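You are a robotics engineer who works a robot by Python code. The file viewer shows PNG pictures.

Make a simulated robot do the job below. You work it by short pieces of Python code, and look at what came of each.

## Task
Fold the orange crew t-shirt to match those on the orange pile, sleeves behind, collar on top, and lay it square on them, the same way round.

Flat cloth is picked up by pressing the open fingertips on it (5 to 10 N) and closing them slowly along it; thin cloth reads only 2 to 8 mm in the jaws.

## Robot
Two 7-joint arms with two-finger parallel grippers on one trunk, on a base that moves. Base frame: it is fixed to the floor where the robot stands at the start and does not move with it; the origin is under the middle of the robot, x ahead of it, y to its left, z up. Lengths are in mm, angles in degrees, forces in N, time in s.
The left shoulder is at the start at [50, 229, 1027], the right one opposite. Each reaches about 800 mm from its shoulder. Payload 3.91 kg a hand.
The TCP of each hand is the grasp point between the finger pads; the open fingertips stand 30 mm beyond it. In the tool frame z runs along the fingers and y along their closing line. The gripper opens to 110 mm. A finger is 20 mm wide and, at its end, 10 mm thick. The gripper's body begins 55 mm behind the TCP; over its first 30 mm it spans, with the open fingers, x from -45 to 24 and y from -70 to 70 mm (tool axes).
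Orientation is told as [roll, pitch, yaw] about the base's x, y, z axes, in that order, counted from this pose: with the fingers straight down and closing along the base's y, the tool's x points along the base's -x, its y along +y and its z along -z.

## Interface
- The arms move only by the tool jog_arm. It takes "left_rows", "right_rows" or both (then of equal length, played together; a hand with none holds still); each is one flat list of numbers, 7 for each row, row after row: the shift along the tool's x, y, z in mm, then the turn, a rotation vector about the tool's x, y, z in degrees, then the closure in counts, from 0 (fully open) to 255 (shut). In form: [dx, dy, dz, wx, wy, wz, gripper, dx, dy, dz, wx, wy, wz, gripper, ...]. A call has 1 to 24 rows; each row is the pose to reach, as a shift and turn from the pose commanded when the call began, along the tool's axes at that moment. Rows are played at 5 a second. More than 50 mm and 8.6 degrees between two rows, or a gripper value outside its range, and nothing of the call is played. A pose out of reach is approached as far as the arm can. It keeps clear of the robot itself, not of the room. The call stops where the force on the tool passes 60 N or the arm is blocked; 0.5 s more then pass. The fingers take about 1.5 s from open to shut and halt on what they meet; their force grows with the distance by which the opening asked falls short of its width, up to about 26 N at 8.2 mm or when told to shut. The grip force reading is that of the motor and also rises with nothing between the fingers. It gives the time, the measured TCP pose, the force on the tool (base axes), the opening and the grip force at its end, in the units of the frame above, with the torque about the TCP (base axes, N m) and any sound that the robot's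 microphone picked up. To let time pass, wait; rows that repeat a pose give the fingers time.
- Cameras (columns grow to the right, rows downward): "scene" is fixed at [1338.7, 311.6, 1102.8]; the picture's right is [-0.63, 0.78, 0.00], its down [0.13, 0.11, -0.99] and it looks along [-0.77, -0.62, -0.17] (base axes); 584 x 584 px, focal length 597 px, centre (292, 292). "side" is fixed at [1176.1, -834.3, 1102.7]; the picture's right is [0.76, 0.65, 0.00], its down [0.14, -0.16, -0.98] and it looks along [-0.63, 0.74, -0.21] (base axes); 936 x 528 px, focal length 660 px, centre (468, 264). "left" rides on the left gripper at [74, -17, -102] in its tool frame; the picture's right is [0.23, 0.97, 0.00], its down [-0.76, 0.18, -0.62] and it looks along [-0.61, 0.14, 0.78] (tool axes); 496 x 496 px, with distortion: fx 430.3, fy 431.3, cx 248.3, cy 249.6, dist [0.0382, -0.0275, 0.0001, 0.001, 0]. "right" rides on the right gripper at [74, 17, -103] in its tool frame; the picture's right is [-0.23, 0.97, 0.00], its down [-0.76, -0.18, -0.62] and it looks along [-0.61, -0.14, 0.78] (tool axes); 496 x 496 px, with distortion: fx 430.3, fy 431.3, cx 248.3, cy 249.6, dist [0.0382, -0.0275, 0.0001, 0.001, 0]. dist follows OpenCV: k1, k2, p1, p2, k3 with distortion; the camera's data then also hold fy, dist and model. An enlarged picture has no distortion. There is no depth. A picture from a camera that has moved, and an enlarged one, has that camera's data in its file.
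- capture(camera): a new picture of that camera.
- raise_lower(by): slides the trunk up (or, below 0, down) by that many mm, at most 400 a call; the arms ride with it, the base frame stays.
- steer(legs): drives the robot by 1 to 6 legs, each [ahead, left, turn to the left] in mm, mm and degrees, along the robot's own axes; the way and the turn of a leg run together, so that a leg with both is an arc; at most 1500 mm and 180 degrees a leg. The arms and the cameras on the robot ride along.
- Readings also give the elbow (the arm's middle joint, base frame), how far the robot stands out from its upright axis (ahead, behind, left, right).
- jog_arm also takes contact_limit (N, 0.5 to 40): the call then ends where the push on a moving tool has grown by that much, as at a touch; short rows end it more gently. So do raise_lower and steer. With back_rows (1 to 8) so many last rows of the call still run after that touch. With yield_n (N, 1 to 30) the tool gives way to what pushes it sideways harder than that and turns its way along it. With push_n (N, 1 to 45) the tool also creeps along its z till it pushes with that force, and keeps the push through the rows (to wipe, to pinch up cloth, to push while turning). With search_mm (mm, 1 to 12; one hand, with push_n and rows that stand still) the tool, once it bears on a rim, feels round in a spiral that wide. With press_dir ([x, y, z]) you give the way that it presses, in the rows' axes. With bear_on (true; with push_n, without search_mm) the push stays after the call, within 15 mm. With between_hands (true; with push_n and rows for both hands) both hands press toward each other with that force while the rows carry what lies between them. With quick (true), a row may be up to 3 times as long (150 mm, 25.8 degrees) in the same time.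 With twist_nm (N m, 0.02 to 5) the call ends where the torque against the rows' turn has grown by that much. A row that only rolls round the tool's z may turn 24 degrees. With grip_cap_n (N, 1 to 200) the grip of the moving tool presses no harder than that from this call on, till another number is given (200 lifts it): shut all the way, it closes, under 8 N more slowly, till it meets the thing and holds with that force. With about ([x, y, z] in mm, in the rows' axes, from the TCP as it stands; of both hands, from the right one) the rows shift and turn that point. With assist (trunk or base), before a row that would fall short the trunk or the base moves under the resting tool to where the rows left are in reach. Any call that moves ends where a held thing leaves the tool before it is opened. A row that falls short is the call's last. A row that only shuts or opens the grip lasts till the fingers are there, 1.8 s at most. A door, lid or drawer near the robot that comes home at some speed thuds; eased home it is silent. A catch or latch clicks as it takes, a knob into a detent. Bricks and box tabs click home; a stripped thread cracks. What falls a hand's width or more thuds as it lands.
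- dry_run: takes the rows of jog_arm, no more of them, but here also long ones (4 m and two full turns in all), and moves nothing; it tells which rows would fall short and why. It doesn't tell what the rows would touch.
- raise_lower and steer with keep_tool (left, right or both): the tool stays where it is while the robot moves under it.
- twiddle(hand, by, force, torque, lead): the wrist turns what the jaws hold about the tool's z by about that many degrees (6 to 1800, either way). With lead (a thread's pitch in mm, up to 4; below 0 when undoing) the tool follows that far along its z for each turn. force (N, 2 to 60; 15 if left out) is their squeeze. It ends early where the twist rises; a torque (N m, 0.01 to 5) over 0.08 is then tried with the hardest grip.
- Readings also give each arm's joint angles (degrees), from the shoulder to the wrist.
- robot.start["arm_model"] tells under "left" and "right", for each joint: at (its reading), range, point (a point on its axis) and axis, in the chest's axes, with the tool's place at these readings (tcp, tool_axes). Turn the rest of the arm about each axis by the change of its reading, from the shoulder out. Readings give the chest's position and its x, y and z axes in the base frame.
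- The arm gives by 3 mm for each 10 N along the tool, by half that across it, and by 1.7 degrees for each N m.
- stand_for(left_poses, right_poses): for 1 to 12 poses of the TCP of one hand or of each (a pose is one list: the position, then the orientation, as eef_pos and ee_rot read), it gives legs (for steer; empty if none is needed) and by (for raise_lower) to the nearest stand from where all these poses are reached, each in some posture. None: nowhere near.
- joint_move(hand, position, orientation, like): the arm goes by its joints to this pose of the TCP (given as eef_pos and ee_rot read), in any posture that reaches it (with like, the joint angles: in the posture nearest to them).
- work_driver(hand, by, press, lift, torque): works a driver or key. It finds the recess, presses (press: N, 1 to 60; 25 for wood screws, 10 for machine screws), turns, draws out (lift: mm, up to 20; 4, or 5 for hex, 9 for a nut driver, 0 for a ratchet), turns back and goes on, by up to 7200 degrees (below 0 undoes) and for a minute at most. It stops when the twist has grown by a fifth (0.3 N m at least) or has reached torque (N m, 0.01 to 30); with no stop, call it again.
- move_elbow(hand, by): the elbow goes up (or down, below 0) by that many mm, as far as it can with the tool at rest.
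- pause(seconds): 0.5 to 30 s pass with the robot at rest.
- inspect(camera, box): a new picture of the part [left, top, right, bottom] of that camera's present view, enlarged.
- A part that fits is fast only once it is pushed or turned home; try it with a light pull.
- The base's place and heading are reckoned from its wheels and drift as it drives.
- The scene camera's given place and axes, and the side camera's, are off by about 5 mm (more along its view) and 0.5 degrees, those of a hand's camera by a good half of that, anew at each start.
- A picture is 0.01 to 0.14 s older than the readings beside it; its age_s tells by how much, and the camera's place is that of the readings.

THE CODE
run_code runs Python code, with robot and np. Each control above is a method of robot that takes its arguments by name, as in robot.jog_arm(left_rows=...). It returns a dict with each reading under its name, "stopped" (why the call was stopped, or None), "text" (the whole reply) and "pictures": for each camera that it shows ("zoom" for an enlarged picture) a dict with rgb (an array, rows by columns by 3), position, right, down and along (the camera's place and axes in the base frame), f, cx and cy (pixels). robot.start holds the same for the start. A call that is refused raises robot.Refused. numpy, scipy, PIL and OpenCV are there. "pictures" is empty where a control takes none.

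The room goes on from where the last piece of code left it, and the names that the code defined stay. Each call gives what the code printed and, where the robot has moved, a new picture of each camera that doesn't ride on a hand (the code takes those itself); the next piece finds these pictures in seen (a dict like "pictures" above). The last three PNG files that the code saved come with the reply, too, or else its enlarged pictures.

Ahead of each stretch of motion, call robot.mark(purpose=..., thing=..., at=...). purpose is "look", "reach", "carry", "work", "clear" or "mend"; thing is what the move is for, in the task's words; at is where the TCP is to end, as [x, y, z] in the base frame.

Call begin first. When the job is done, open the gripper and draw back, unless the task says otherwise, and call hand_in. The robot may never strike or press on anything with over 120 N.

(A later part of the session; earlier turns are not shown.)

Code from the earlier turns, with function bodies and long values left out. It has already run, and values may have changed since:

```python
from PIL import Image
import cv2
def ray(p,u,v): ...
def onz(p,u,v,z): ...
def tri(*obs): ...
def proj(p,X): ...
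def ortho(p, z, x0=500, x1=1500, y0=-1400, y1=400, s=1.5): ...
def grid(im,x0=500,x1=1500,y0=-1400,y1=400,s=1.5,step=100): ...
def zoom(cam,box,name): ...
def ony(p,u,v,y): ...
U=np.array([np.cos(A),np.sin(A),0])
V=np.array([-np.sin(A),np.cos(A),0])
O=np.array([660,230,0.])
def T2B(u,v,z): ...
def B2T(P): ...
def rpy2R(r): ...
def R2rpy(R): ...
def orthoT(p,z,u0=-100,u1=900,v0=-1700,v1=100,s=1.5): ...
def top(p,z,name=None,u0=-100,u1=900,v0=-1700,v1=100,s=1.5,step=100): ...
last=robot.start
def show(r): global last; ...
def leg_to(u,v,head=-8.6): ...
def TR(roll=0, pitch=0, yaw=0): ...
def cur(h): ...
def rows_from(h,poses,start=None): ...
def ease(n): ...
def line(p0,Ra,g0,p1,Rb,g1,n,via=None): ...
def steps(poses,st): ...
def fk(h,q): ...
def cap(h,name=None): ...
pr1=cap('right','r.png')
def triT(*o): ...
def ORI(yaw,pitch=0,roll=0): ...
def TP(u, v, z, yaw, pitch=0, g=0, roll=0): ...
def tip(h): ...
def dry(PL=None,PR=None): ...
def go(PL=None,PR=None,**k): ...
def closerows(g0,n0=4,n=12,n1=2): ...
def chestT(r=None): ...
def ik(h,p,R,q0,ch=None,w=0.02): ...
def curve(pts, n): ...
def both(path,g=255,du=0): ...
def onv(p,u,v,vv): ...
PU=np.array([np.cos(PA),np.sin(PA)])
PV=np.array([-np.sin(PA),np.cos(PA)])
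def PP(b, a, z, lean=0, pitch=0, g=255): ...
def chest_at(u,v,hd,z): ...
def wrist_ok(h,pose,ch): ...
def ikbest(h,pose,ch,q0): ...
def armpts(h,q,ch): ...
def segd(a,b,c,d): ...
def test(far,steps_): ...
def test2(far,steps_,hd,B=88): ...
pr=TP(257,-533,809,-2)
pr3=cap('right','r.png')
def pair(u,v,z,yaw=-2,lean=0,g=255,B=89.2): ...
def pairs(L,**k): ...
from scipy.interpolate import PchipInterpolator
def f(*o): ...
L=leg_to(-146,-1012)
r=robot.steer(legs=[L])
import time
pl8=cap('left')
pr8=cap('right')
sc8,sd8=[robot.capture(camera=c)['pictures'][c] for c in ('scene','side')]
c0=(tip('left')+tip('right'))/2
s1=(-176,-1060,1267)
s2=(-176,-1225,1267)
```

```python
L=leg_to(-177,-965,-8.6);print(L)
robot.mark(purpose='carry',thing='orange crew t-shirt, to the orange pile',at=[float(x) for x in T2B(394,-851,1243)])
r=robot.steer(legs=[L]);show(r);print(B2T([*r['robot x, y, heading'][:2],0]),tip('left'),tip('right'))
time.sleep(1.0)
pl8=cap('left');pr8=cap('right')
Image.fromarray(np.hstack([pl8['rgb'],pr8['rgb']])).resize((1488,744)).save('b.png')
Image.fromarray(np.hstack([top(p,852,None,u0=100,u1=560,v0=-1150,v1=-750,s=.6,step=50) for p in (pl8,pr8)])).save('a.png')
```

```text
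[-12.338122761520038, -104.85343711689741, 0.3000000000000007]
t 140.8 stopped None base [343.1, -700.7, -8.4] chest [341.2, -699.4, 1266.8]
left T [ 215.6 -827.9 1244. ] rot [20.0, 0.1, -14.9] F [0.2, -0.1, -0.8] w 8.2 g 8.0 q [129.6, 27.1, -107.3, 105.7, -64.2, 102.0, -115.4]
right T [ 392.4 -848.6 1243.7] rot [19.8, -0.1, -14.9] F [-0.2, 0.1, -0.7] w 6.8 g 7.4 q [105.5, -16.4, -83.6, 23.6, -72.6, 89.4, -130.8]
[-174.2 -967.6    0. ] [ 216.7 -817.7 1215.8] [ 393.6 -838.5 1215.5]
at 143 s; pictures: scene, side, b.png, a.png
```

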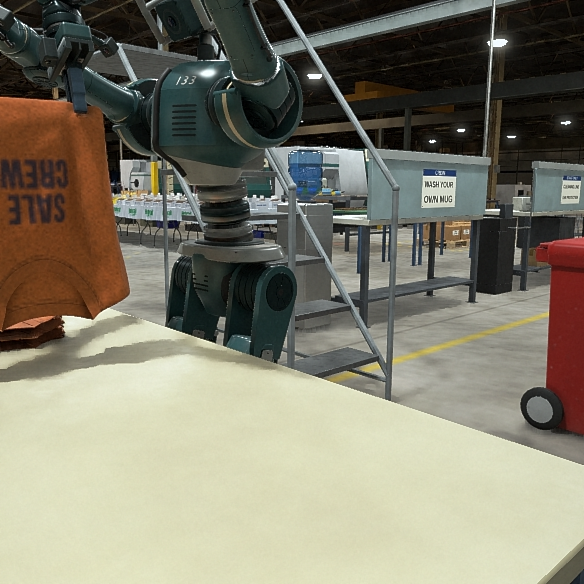

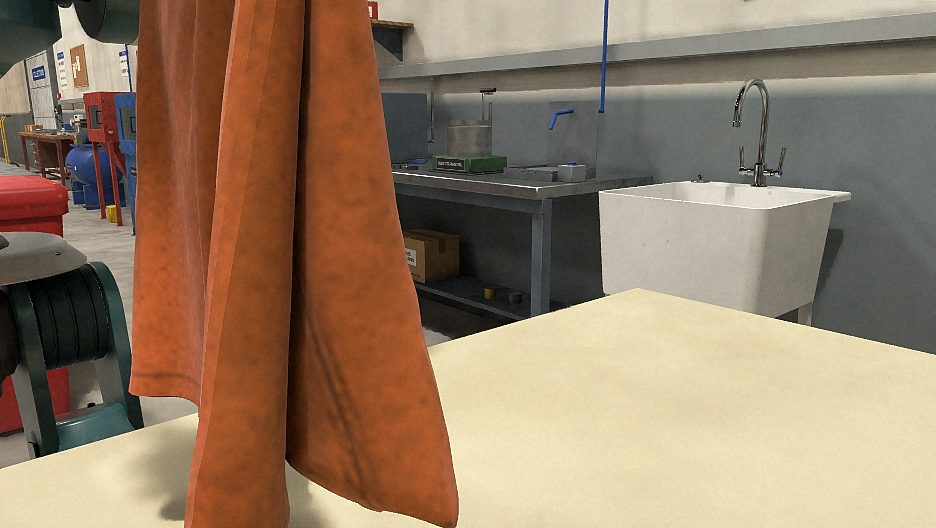

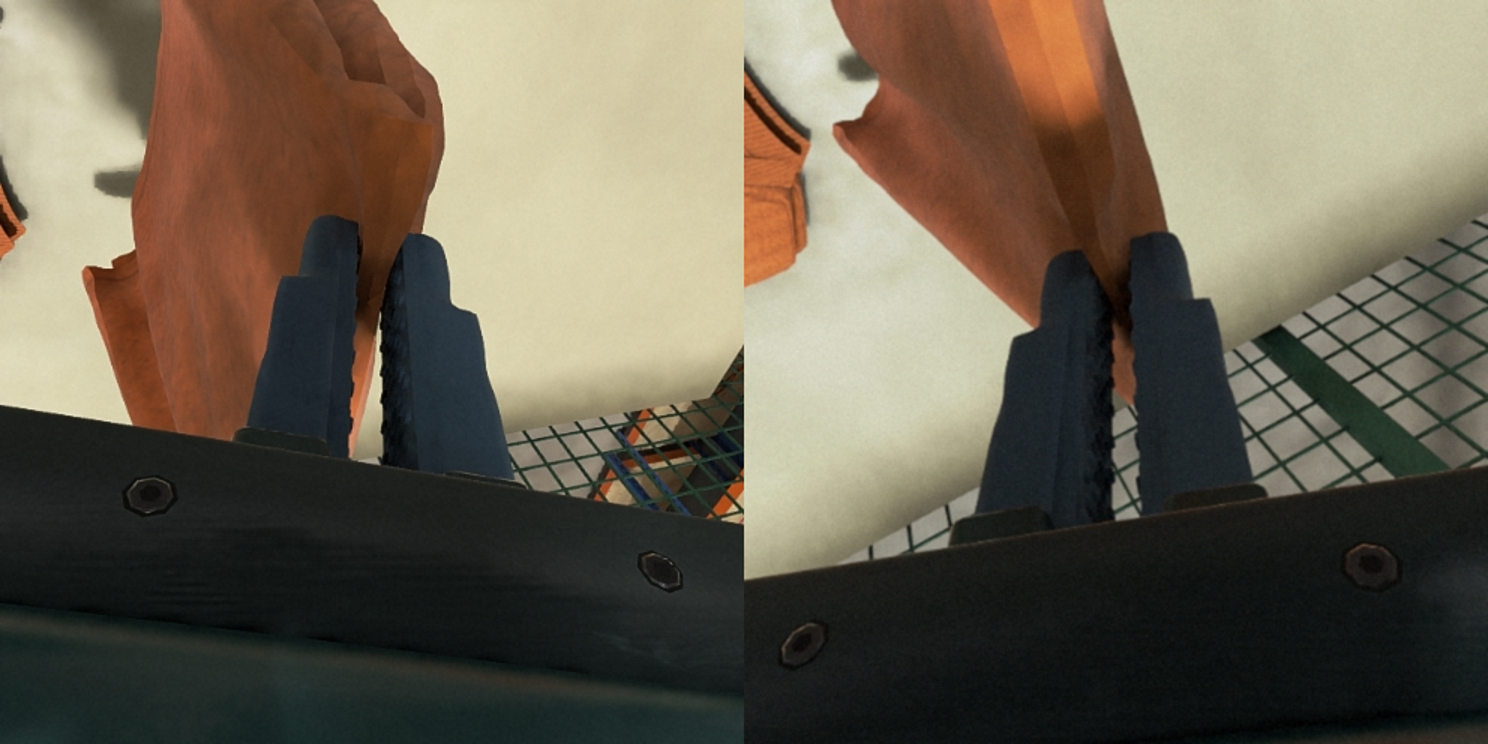

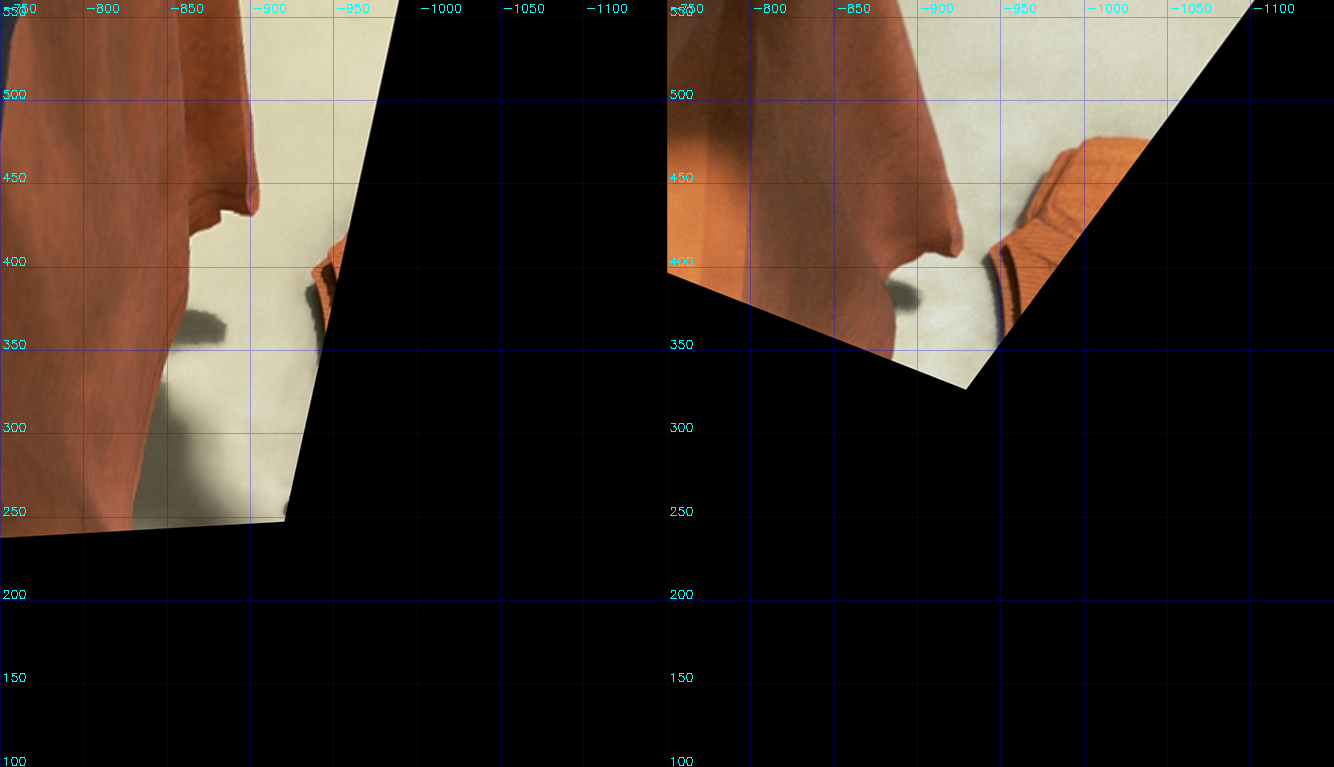

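```python
PF=np.array([303,-1297.])
K=np.array([(305,-828,1215.5,-6.4,20),(309,-835,1170,-6.6,20),(318,-849,1136,-6.6,20),(337,-887,1130,-6.6,20)])
dd=np.r_[0,np.cumsum(np.linalg.norm(np.diff(K[:,:3],axis=0),axis=1))]
PL,PR=pairs(PchipInterpolator(dd/dd[-1],K)(ease(9)));d=dry(PL,PR);print(d)
def ba(P):
    x=np.array(P[:2])-PF;return np.array([x@PU,x@PV])
def state():
    c=(tip('left')+tip('right'))/2;print('centre',c,'b,a',ba(c),'L',ba(tip('left')),'R',ba(tip('right')),'base',B2T([*last['robot x, y, heading'][:2],0]))
if 'short' not in d:
    robot.mark(purpose='carry',thing='orange crew t-shirt, touch its ends down at the collar end of the pile',at=[float(x) for x in PP(89,330,1130,20)[0]])
    r=go(PL,PR);state()
    r=robot.steer(legs=[[0,-82,0]]);show(r);state()
    pl8=cap('left');pr8=cap('right')
    Image.fromarray(np.hstack([pl8['rgb'],pr8['rgb']])).resize((1488,744)).save('b.png')
    zoom('scene',[0,240,150,390],'z1.png')
```

```text
every row is in reach
t 145.2 stopped None base [343.0, -701.0, -8.4] chest [341.4, -699.8, 1266.0]
left T [ 246.9 -886.9 1157.6] rot [20.1, 0.2, -14.9] F [0.2, -0.1, -0.7] w 8.2 g 7.2 q [118.5, 15.1, -110.7, 98.1, -70.9, 93.9, -111.2]
right T [ 424.3 -908.  1157.5] rot [20.0, 0.1, -15.1] F [-0.1, 0.0, -0.7] w 6.8 g 7.2 q [96.1, -4.3, -86.2, 36.5, -75.4, 82.1, -132.6]
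centre [ 336.7 -887.2 1129.4] b,a [-13.6 411. ] L [-103.   411.3] R [ 75.8 410.7] base [-174.2 -967.9    0. ]
t 146.7 stopped None base [329.6, -777.7, -8.9] chest [328.2, -782.3, 1266.0]
left T [ 246.5 -970.3 1157.9] rot [20.1, 0.1, -14.9] F [0.2, -0.6, -1.2] w 8.2 g 7.9 q [118.5, 15.2, -110.7, 98.2, -70.9, 93.8, -111.1]
right T [ 424.6 -991.1 1158.3] rot [20.1, 0.1, -15.1] F [-0.1, -0.1, -0.9] w 6.8 g 6.9 q [96.2, -4.7, -86.2, 35.7, -75.4, 82.3, -132.9]
centre [ 336.6 -970.4 1129.9] b,a [ -4.1 328.3] L [-93.8 328.4] R [ 85.5 328.2] base [ -176.  -1045.8     0. ]
at 148 s; pictures: scene, side, b.png, z1.png
```

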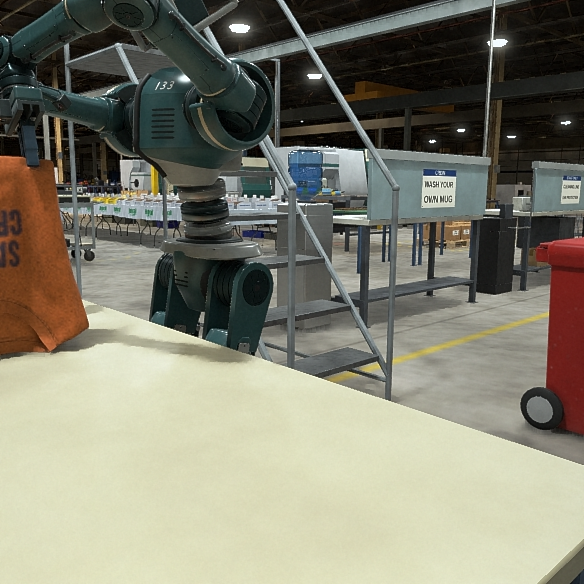

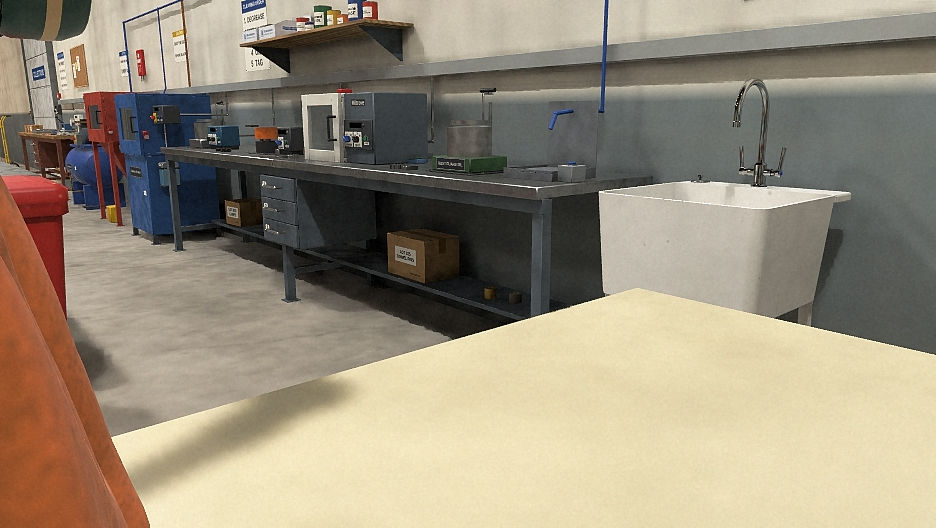

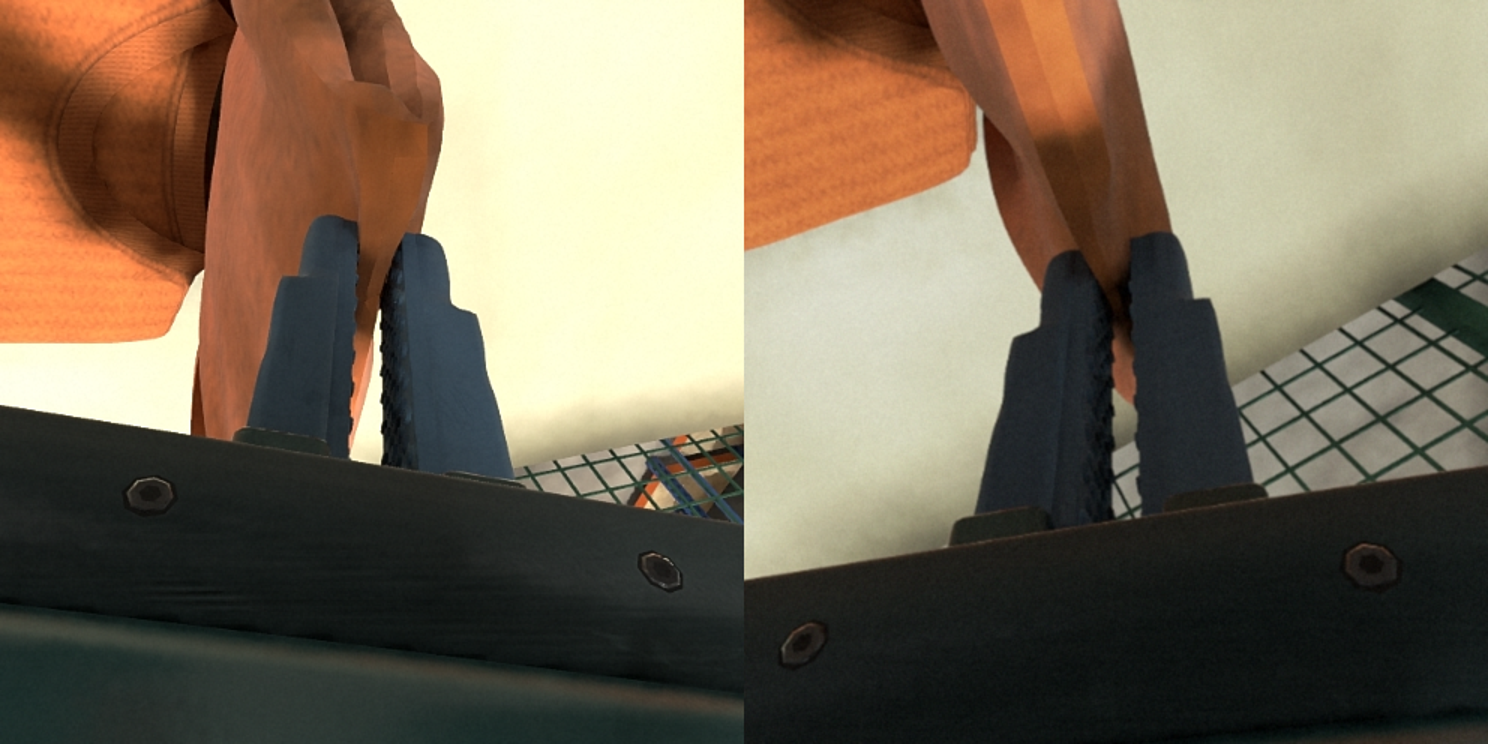

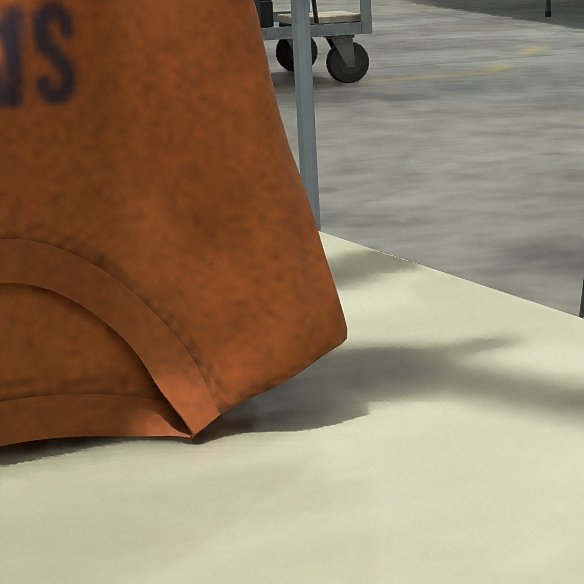

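```python
Image.fromarray(np.hstack([top(p,852,None,u0=100,u1=560,v0=-1250,v1=-850,s=.6,step=50) for p in (pl8,pr8)])).save('a.png')
def onpile(L,g=255):
    gs=g if hasattr(g,'__len__') else [g]*len(L)
    return [PP(b-89.2,a,z,l,g=k) for (b,a,z,l),k in zip(L,gs)],[PP(b+89.2,a,z,l,g=k) for (b,a,z,l),k in zip(L,gs)]
A0=np.array([-4,328,1130,20.]);A1=np.array([0,190,1012,24.])
PL,PR=onpile([A0+(A1-A0)*t for t in ease(12)]);d=dry(PL,PR);print(d)
if 'short' not in d:
    robot.mark(purpose='carry',thing='orange crew t-shirt, lay it on the pile, hem half beneath',at=[float(x) for x in PR[-1][0]])
    r=go(PL,PR);state()
    pl9=cap('left');pr9=cap('right')
    Image.fromarray(np.hstack([pl9['rgb'],pr9['rgb']])).resize((1488,744)).save('b.png')
    zoom('scene',[0,240,150,390],'z1.png')
```

```text
every row is in reach
t 151.0 stopped None base [329.6, -777.7, -8.9] chest [328.6, -780.6, 1266.0]
left T [  234.2 -1108.4  1039.1] rot [23.9, -0.2, -15.1] F [0.1, 0.0, -0.8] w 8.2 g 7.1 q [102.4, -13.7, -114.8, 74.5, -75.8, 90.6, -103.7]
right T [  411.9 -1129.6  1039.7] rot [23.7, 0.2, -15.2] F [0.2, 0.3, -0.5] w 6.8 g 6.2 q [83.0, 23.7, -87.4, 64.2, -78.6, 70.1, -136.4]
centre [  324.4 -1107.   1012. ] b,a [ -0.5 191.2] L [-90.  191.6] R [ 88.9 190.9] base [ -176.  -1045.8     0. ]
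at 151 s; pictures: scene, side, a.png, b.png, z1.png
```

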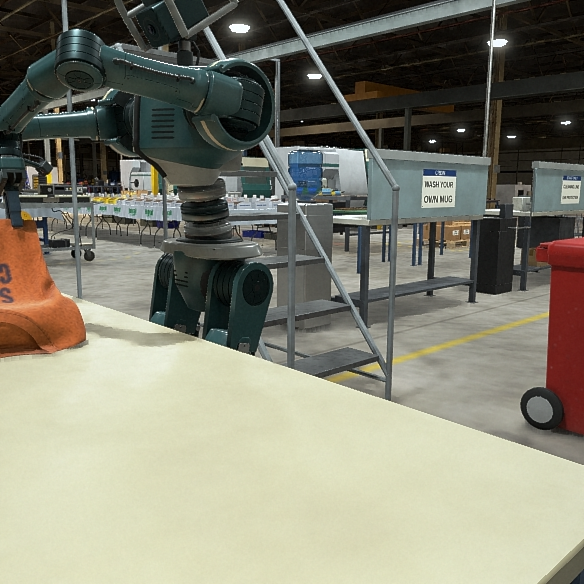

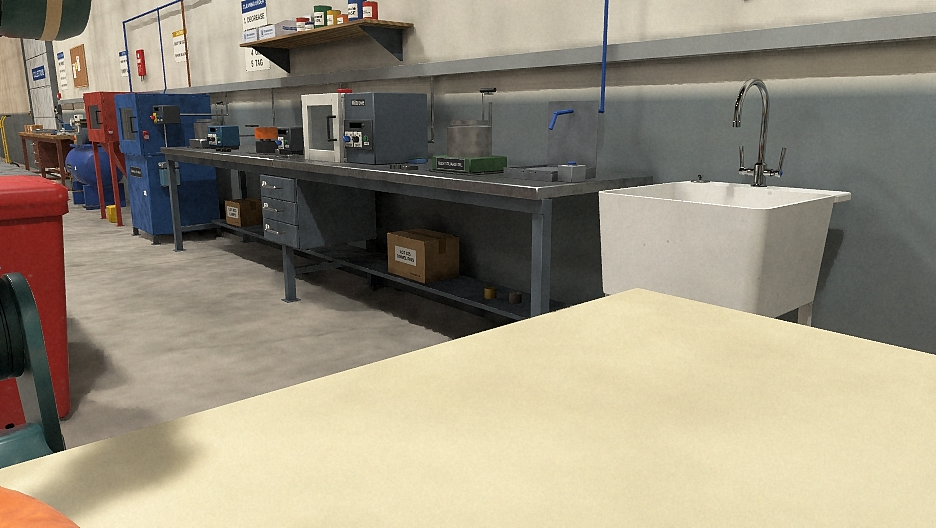

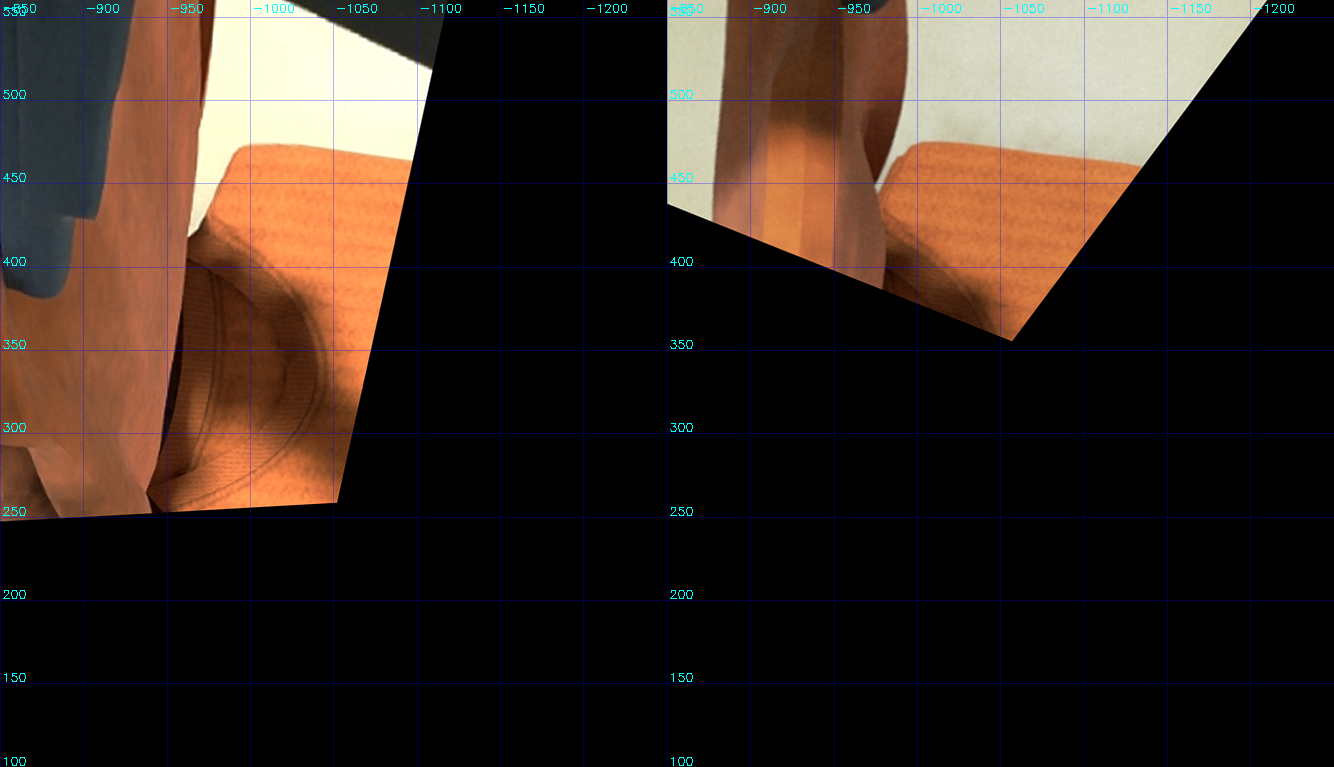

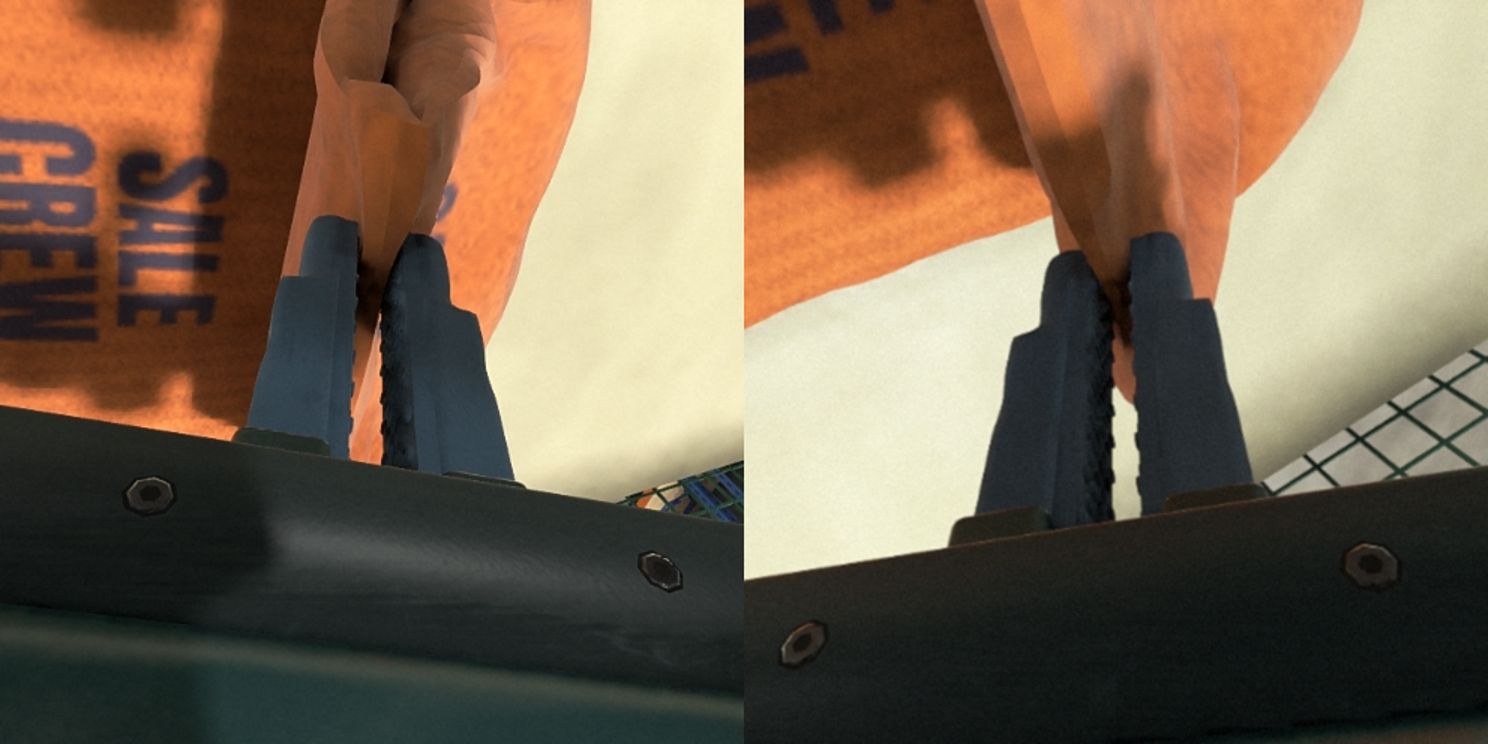

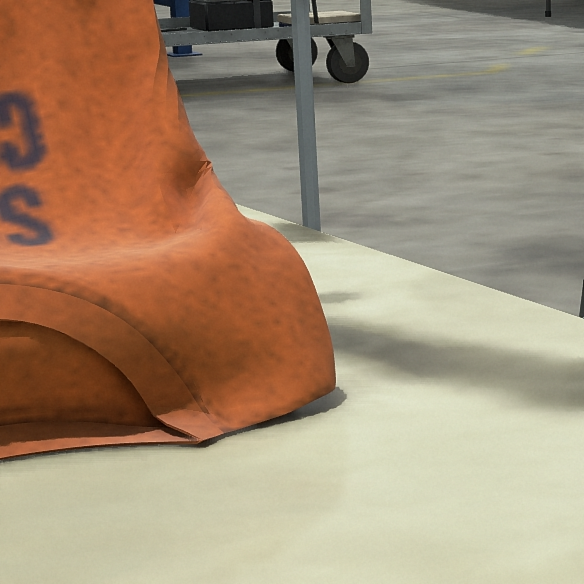

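```python
L=leg_to(-177,-1228,-8.7);print(L)
robot.mark(purpose='carry',thing='orange crew t-shirt, side-step under the resting hands',at=[float(x) for x in last['right_eef_pos']])
r=robot.steer(legs=[L],keep_tool='both');show(r);state()
pl9=cap('left');pr9=cap('right')
def topP(p,z,b0=-200,b1=200,a0=-60,a1=440,s=.6,step=50):
    bs=np.arange(b1,b0,-s);as_=np.arange(a1,a0,-s);Bm,Am=np.meshgrid(bs,as_,indexing='ij')
    uv=PF+Bm[...,None]*PU+Am[...,None]*PV
    P=O+uv[...,:1]*U+uv[...,1:]*V+np.array([0,0,z]);q=proj(p,P)
    im=cv2.remap(p['rgb'],q[...,0].astype('f4'),q[...,1].astype('f4'),cv2.INTER_CUBIC);im[q[...,2]<=0]=0
    return grid(im,b0,b1,a0,a1,s,step)
keep=PF.copy();PF=np.array([299,-1294.]);ref=topP(pr1,857);PF=keep
Image.fromarray(np.vstack([np.hstack([topP(pl9,857),topP(pr9,857)]),np.hstack([ref,ref*0])])).save('a.png')
```

```text
[-0.04752676657918187, -182.22646410884357, 0.20000000000000107]
t 155.6 stopped None base [302.4, -953.9, -8.5] chest [301.6, -958.6, 1265.7]
left T [  235.2 -1107.9  1039.5] rot [24.1, 0.1, -15.1] F [0.4, -0.3, -0.7] w 8.2 g 7.1 q [110.2, 15.9, -123.1, 105.2, -82.8, 82.9, -104.5]
right T [  411.7 -1127.8  1039.6] rot [23.9, -0.1, -15.5] F [0.1, 0.0, -0.3] w 6.8 g 6.7 q [83.5, -6.4, -87.8, 38.8, -80.9, 68.2, -131.2]
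centre [  324.9 -1105.7  1012.1] b,a [ -0.3 192.5] L [-89.1 192.3] R [ 88.6 192.7] base [ -176.5 -1224.1     0. ]
at 156 s; pictures: scene, side, a.png
```

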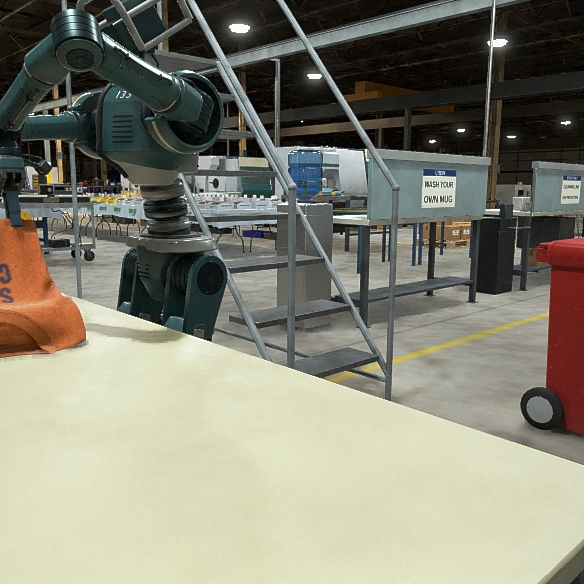

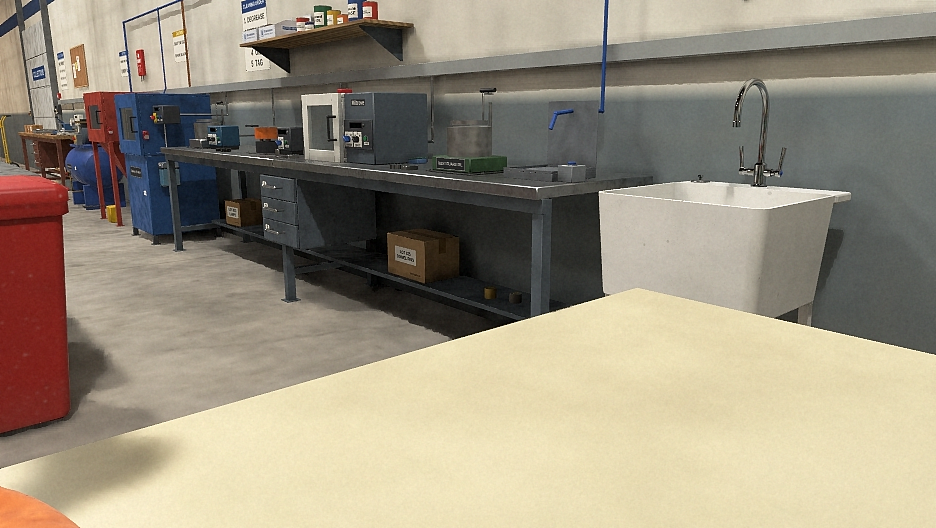

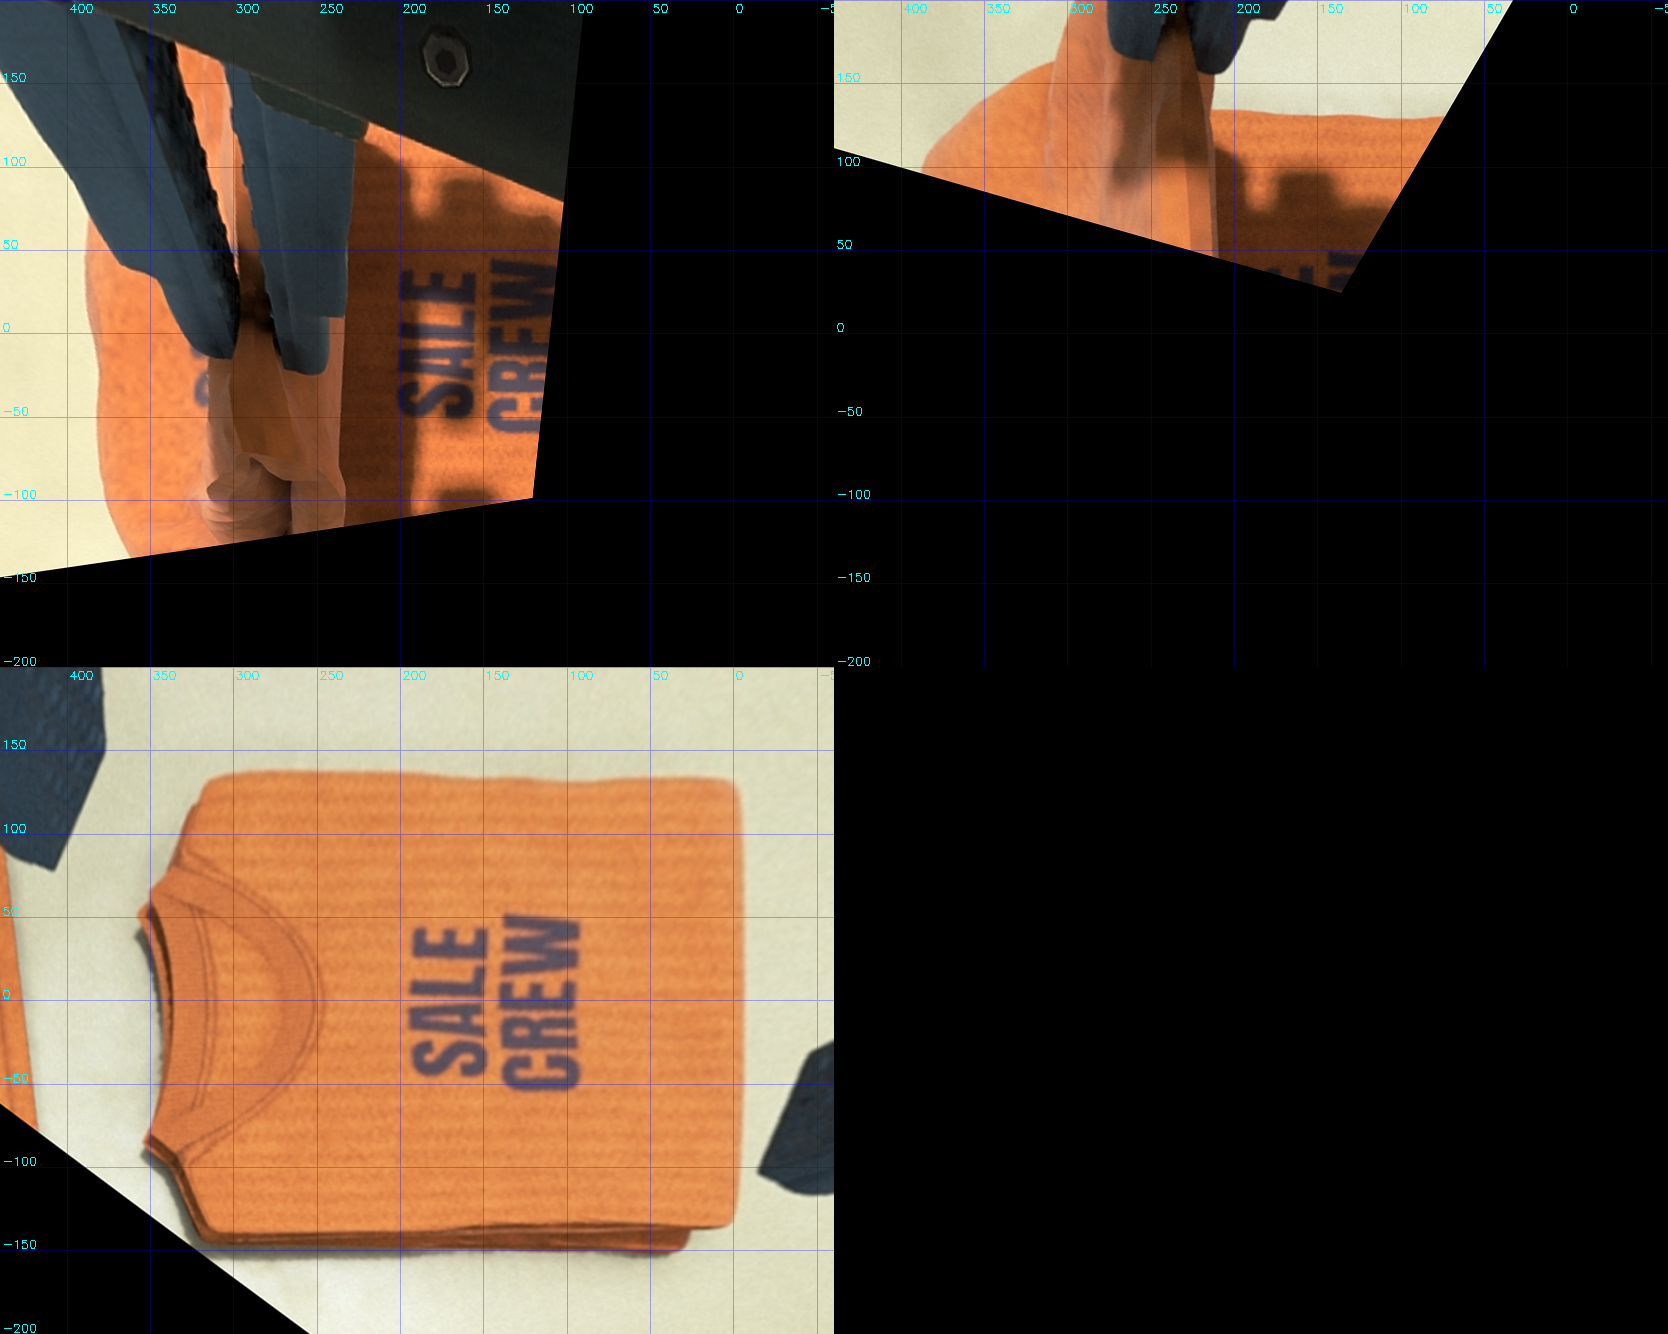

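```python
PF=PF+7*PV-3*PU
c=(tip('left')+tip('right'))/2;b0,a0=ba(c)
A0=np.array([b0,a0,c[2],24.]);A1=np.array([0,28,882,33.])
PL,PR=onpile([A0+(A1-A0)*t for t in ease(15)]);d=dry(PL,PR);print(d)
if 'short' not in d:
    robot.mark(purpose='carry',thing='orange crew t-shirt, lay its fold on the fold edge of the pile',at=[float(x) for x in PR[-1][0]])
    r=go(PL,PR);state()
    pl9=cap('left');pr9=cap('right')
    Image.fromarray(np.hstack([pl9['rgb'],pr9['rgb']])).resize((1488,744)).save('b.png')
    Image.fromarray(np.hstack([topP(pl9,862),topP(pr9,862)])).save('a.png')
    zoom('scene',[0,250,120,370],'z1.png')
```

```text
every row is in reach
t 159.2 stopped None base [302.4, -954.0, -8.5] chest [301.6, -958.7, 1265.6]
left T [  213.6 -1267.9   907.5] rot [32.8, -0.2, -15.2] F [0.9, 0.3, -0.1] w 8.2 g 6.6 q [80.4, -17.1, -119.6, 66.2, -94.2, 94.1, -100.1]
right T [  391.6 -1287.9   907. ] rot [32.9, 0.2, -15.2] F [0.0, 0.8, -0.2] w 6.8 g 7.5 q [66.1, 22.3, -85.1, 59.9, -79.1, 54.1, -146.9]
centre [  304.5 -1261.8   882. ] b,a [ 0.4 28.2] L [-89.1  27.9] R [89.9 28.5] base [ -176.5 -1224.2     0. ]
at 159 s; pictures: scene, side, b.png, a.png, z1.png
```

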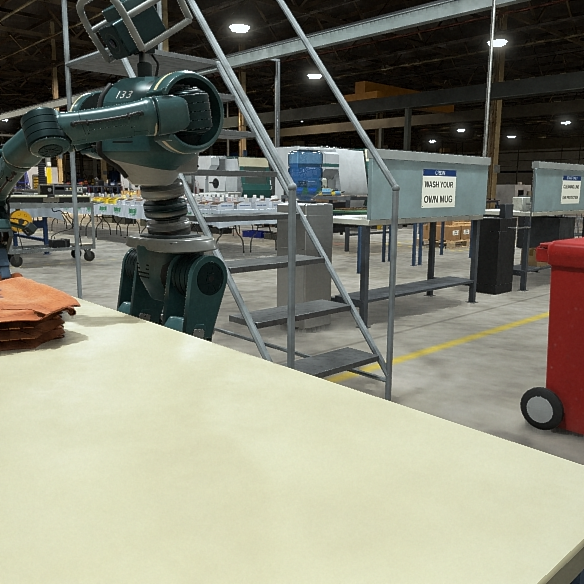

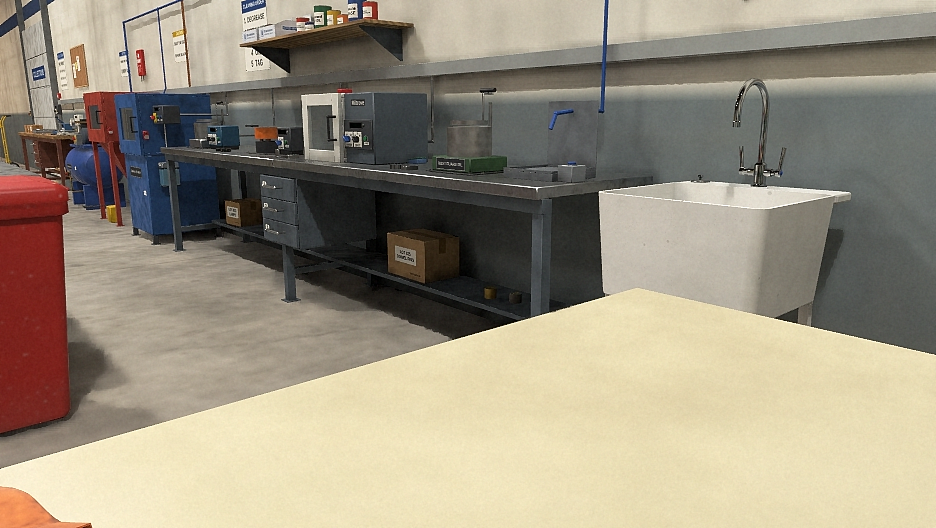

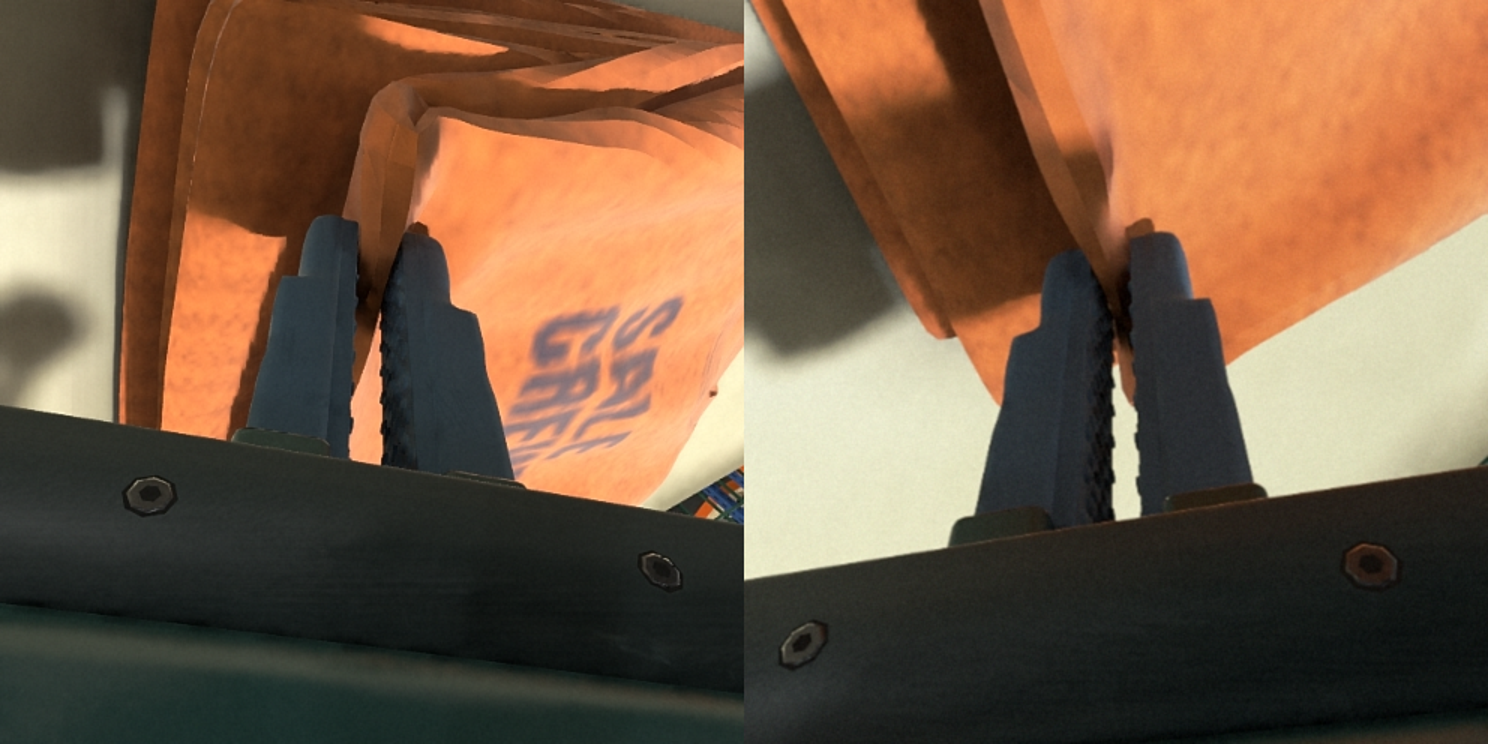

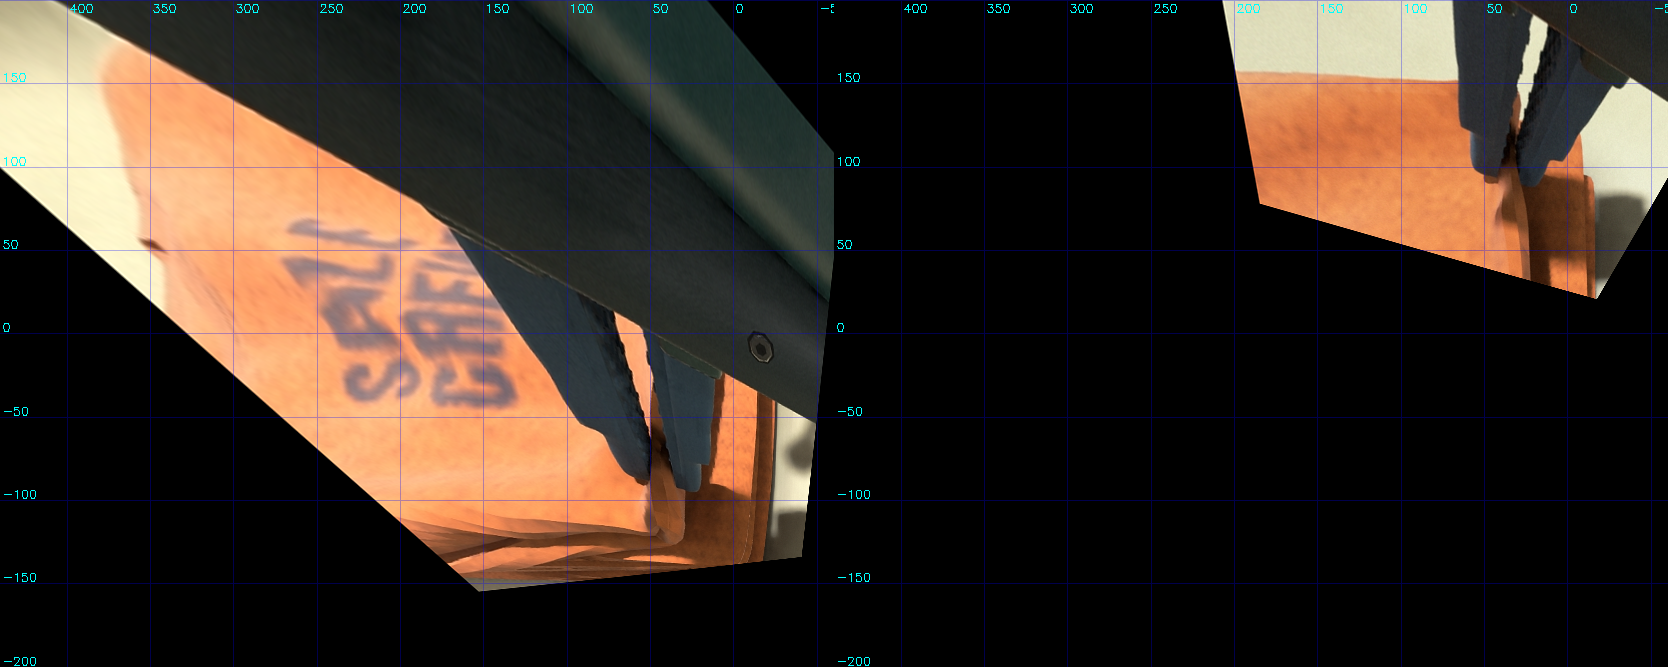

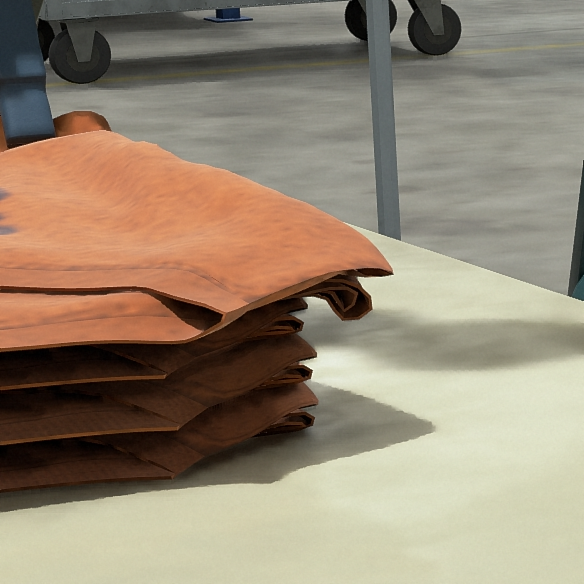

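```python
zb=zoom('scene',[0,250,120,370],'z1.png');za=zoom('side',[0,440,156,528],'z2.png');zl=zoom('left',[330,130,496,340],'z3.png')
def Pb(X): X=B2T(X);return np.r_[ba(X),X[2]]
for z in (875,885,895): print(z,'near shoulder',Pb(onz(zb,392,272,z)),'near tip',Pb(onz(zb,222,318,z)))
print('pile shoulder corner (z864)',Pb(onz(zb,306,300,864)),'pile near tip (z849)',Pb(onz(zb,165,373,849)))
for z in (870,880,890): print(z,'far shoulder (left cam)',Pb(onz(pl9,440,327,z)),'far collar tip',Pb(onz(pl9,477,262,z)))
```

```text
875 near shoulder [-155.6  299.5  875. ] near tip [-75.3 355.4 875. ]
885 near shoulder [-140.6  352.4  885. ] near tip [-63.8 405.8 885. ]
895 near shoulder [-125.6  405.2  895. ] near tip [-52.3 456.2 895. ]
pile shoulder corner (z864) [-125.1  282.4  864. ] pile near tip (z849) [-60.8 320.8 849. ]
870 far shoulder (left cam) [146.1 359.5 870. ] far collar tip [ 40.3 326.9 870. ]
880 far shoulder (left cam) [118.6 322.4 880. ] far collar tip [ 22.2 292.7 880. ]
890 far shoulder (left cam) [ 91.1 285.2 890. ] far collar tip [  4.1 258.4 890. ]
at 159 s; pictures: z1.png, z2.png, z3.png
```

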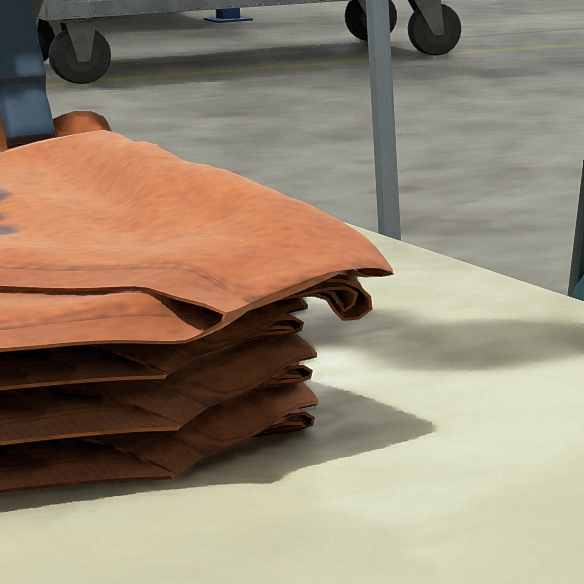

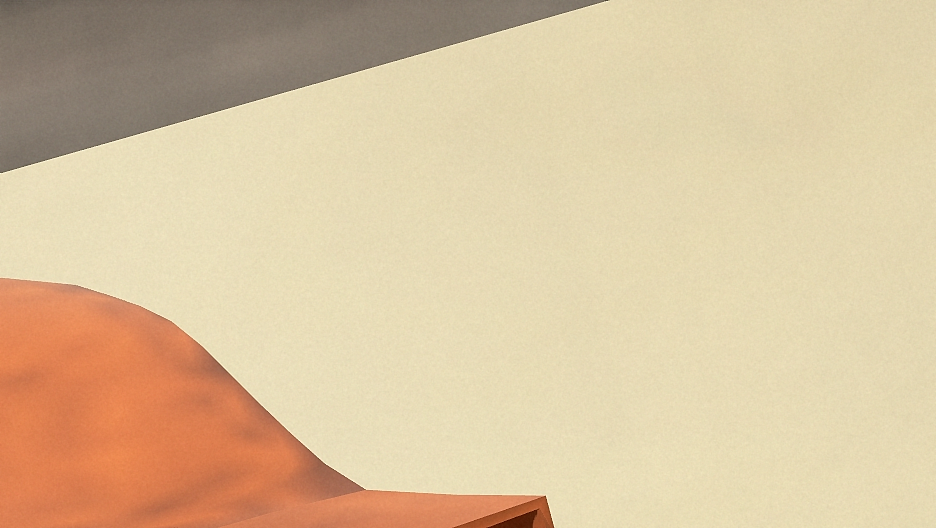

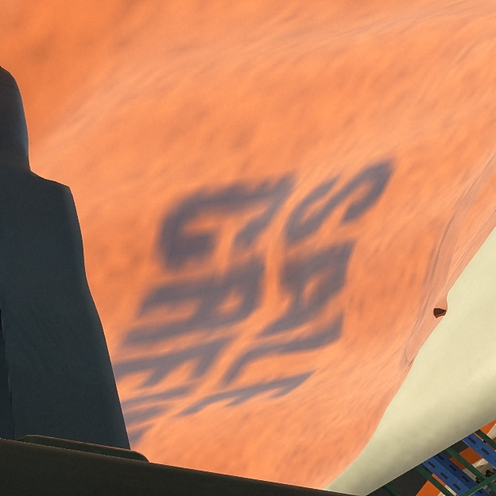

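```python
X,e=tri((za,545,497),(zb,222,318));print('near tip',Pb(X),e)
for uv in [(75,285),(140,305),(172,321),(200,345)]:
    X,e=tri((za,*uv),(zb,392,272));print('near shoulder',uv,Pb(X),e)
for z in (851,854,857): print(z,'pile tip',Pb(onz(zb,165,373,z)))
for z in (864,868,872): print(z,'pile corner',Pb(onz(zb,306,300,z)))
```

```text
near tip [-72.  367.8 876.8] [0.8, 0.8]
near shoulder (75, 285) [-145.3  330.9  878.1] [3.2, 3.2]
near shoulder (140, 305) [-143.   336.1  877.3] [5.1, 5.1]
near shoulder (172, 321) [-141.7  338.7  876.6] [6.4, 6.4]
near shoulder (200, 345) [-140.3  340.7  875.5] [8.1, 8.1]
851 pile tip [-58.8 330.1 851. ]
854 pile tip [-55.9 344.1 854. ]
857 pile tip [-53.  358.1 857. ]
864 pile corner [-125.1  282.4  864. ]
868 pile corner [-119.9  302.8  868. ]
872 pile corner [-114.7  323.3  872. ]
at 159 s; pictures: none, as the robot has not moved
```

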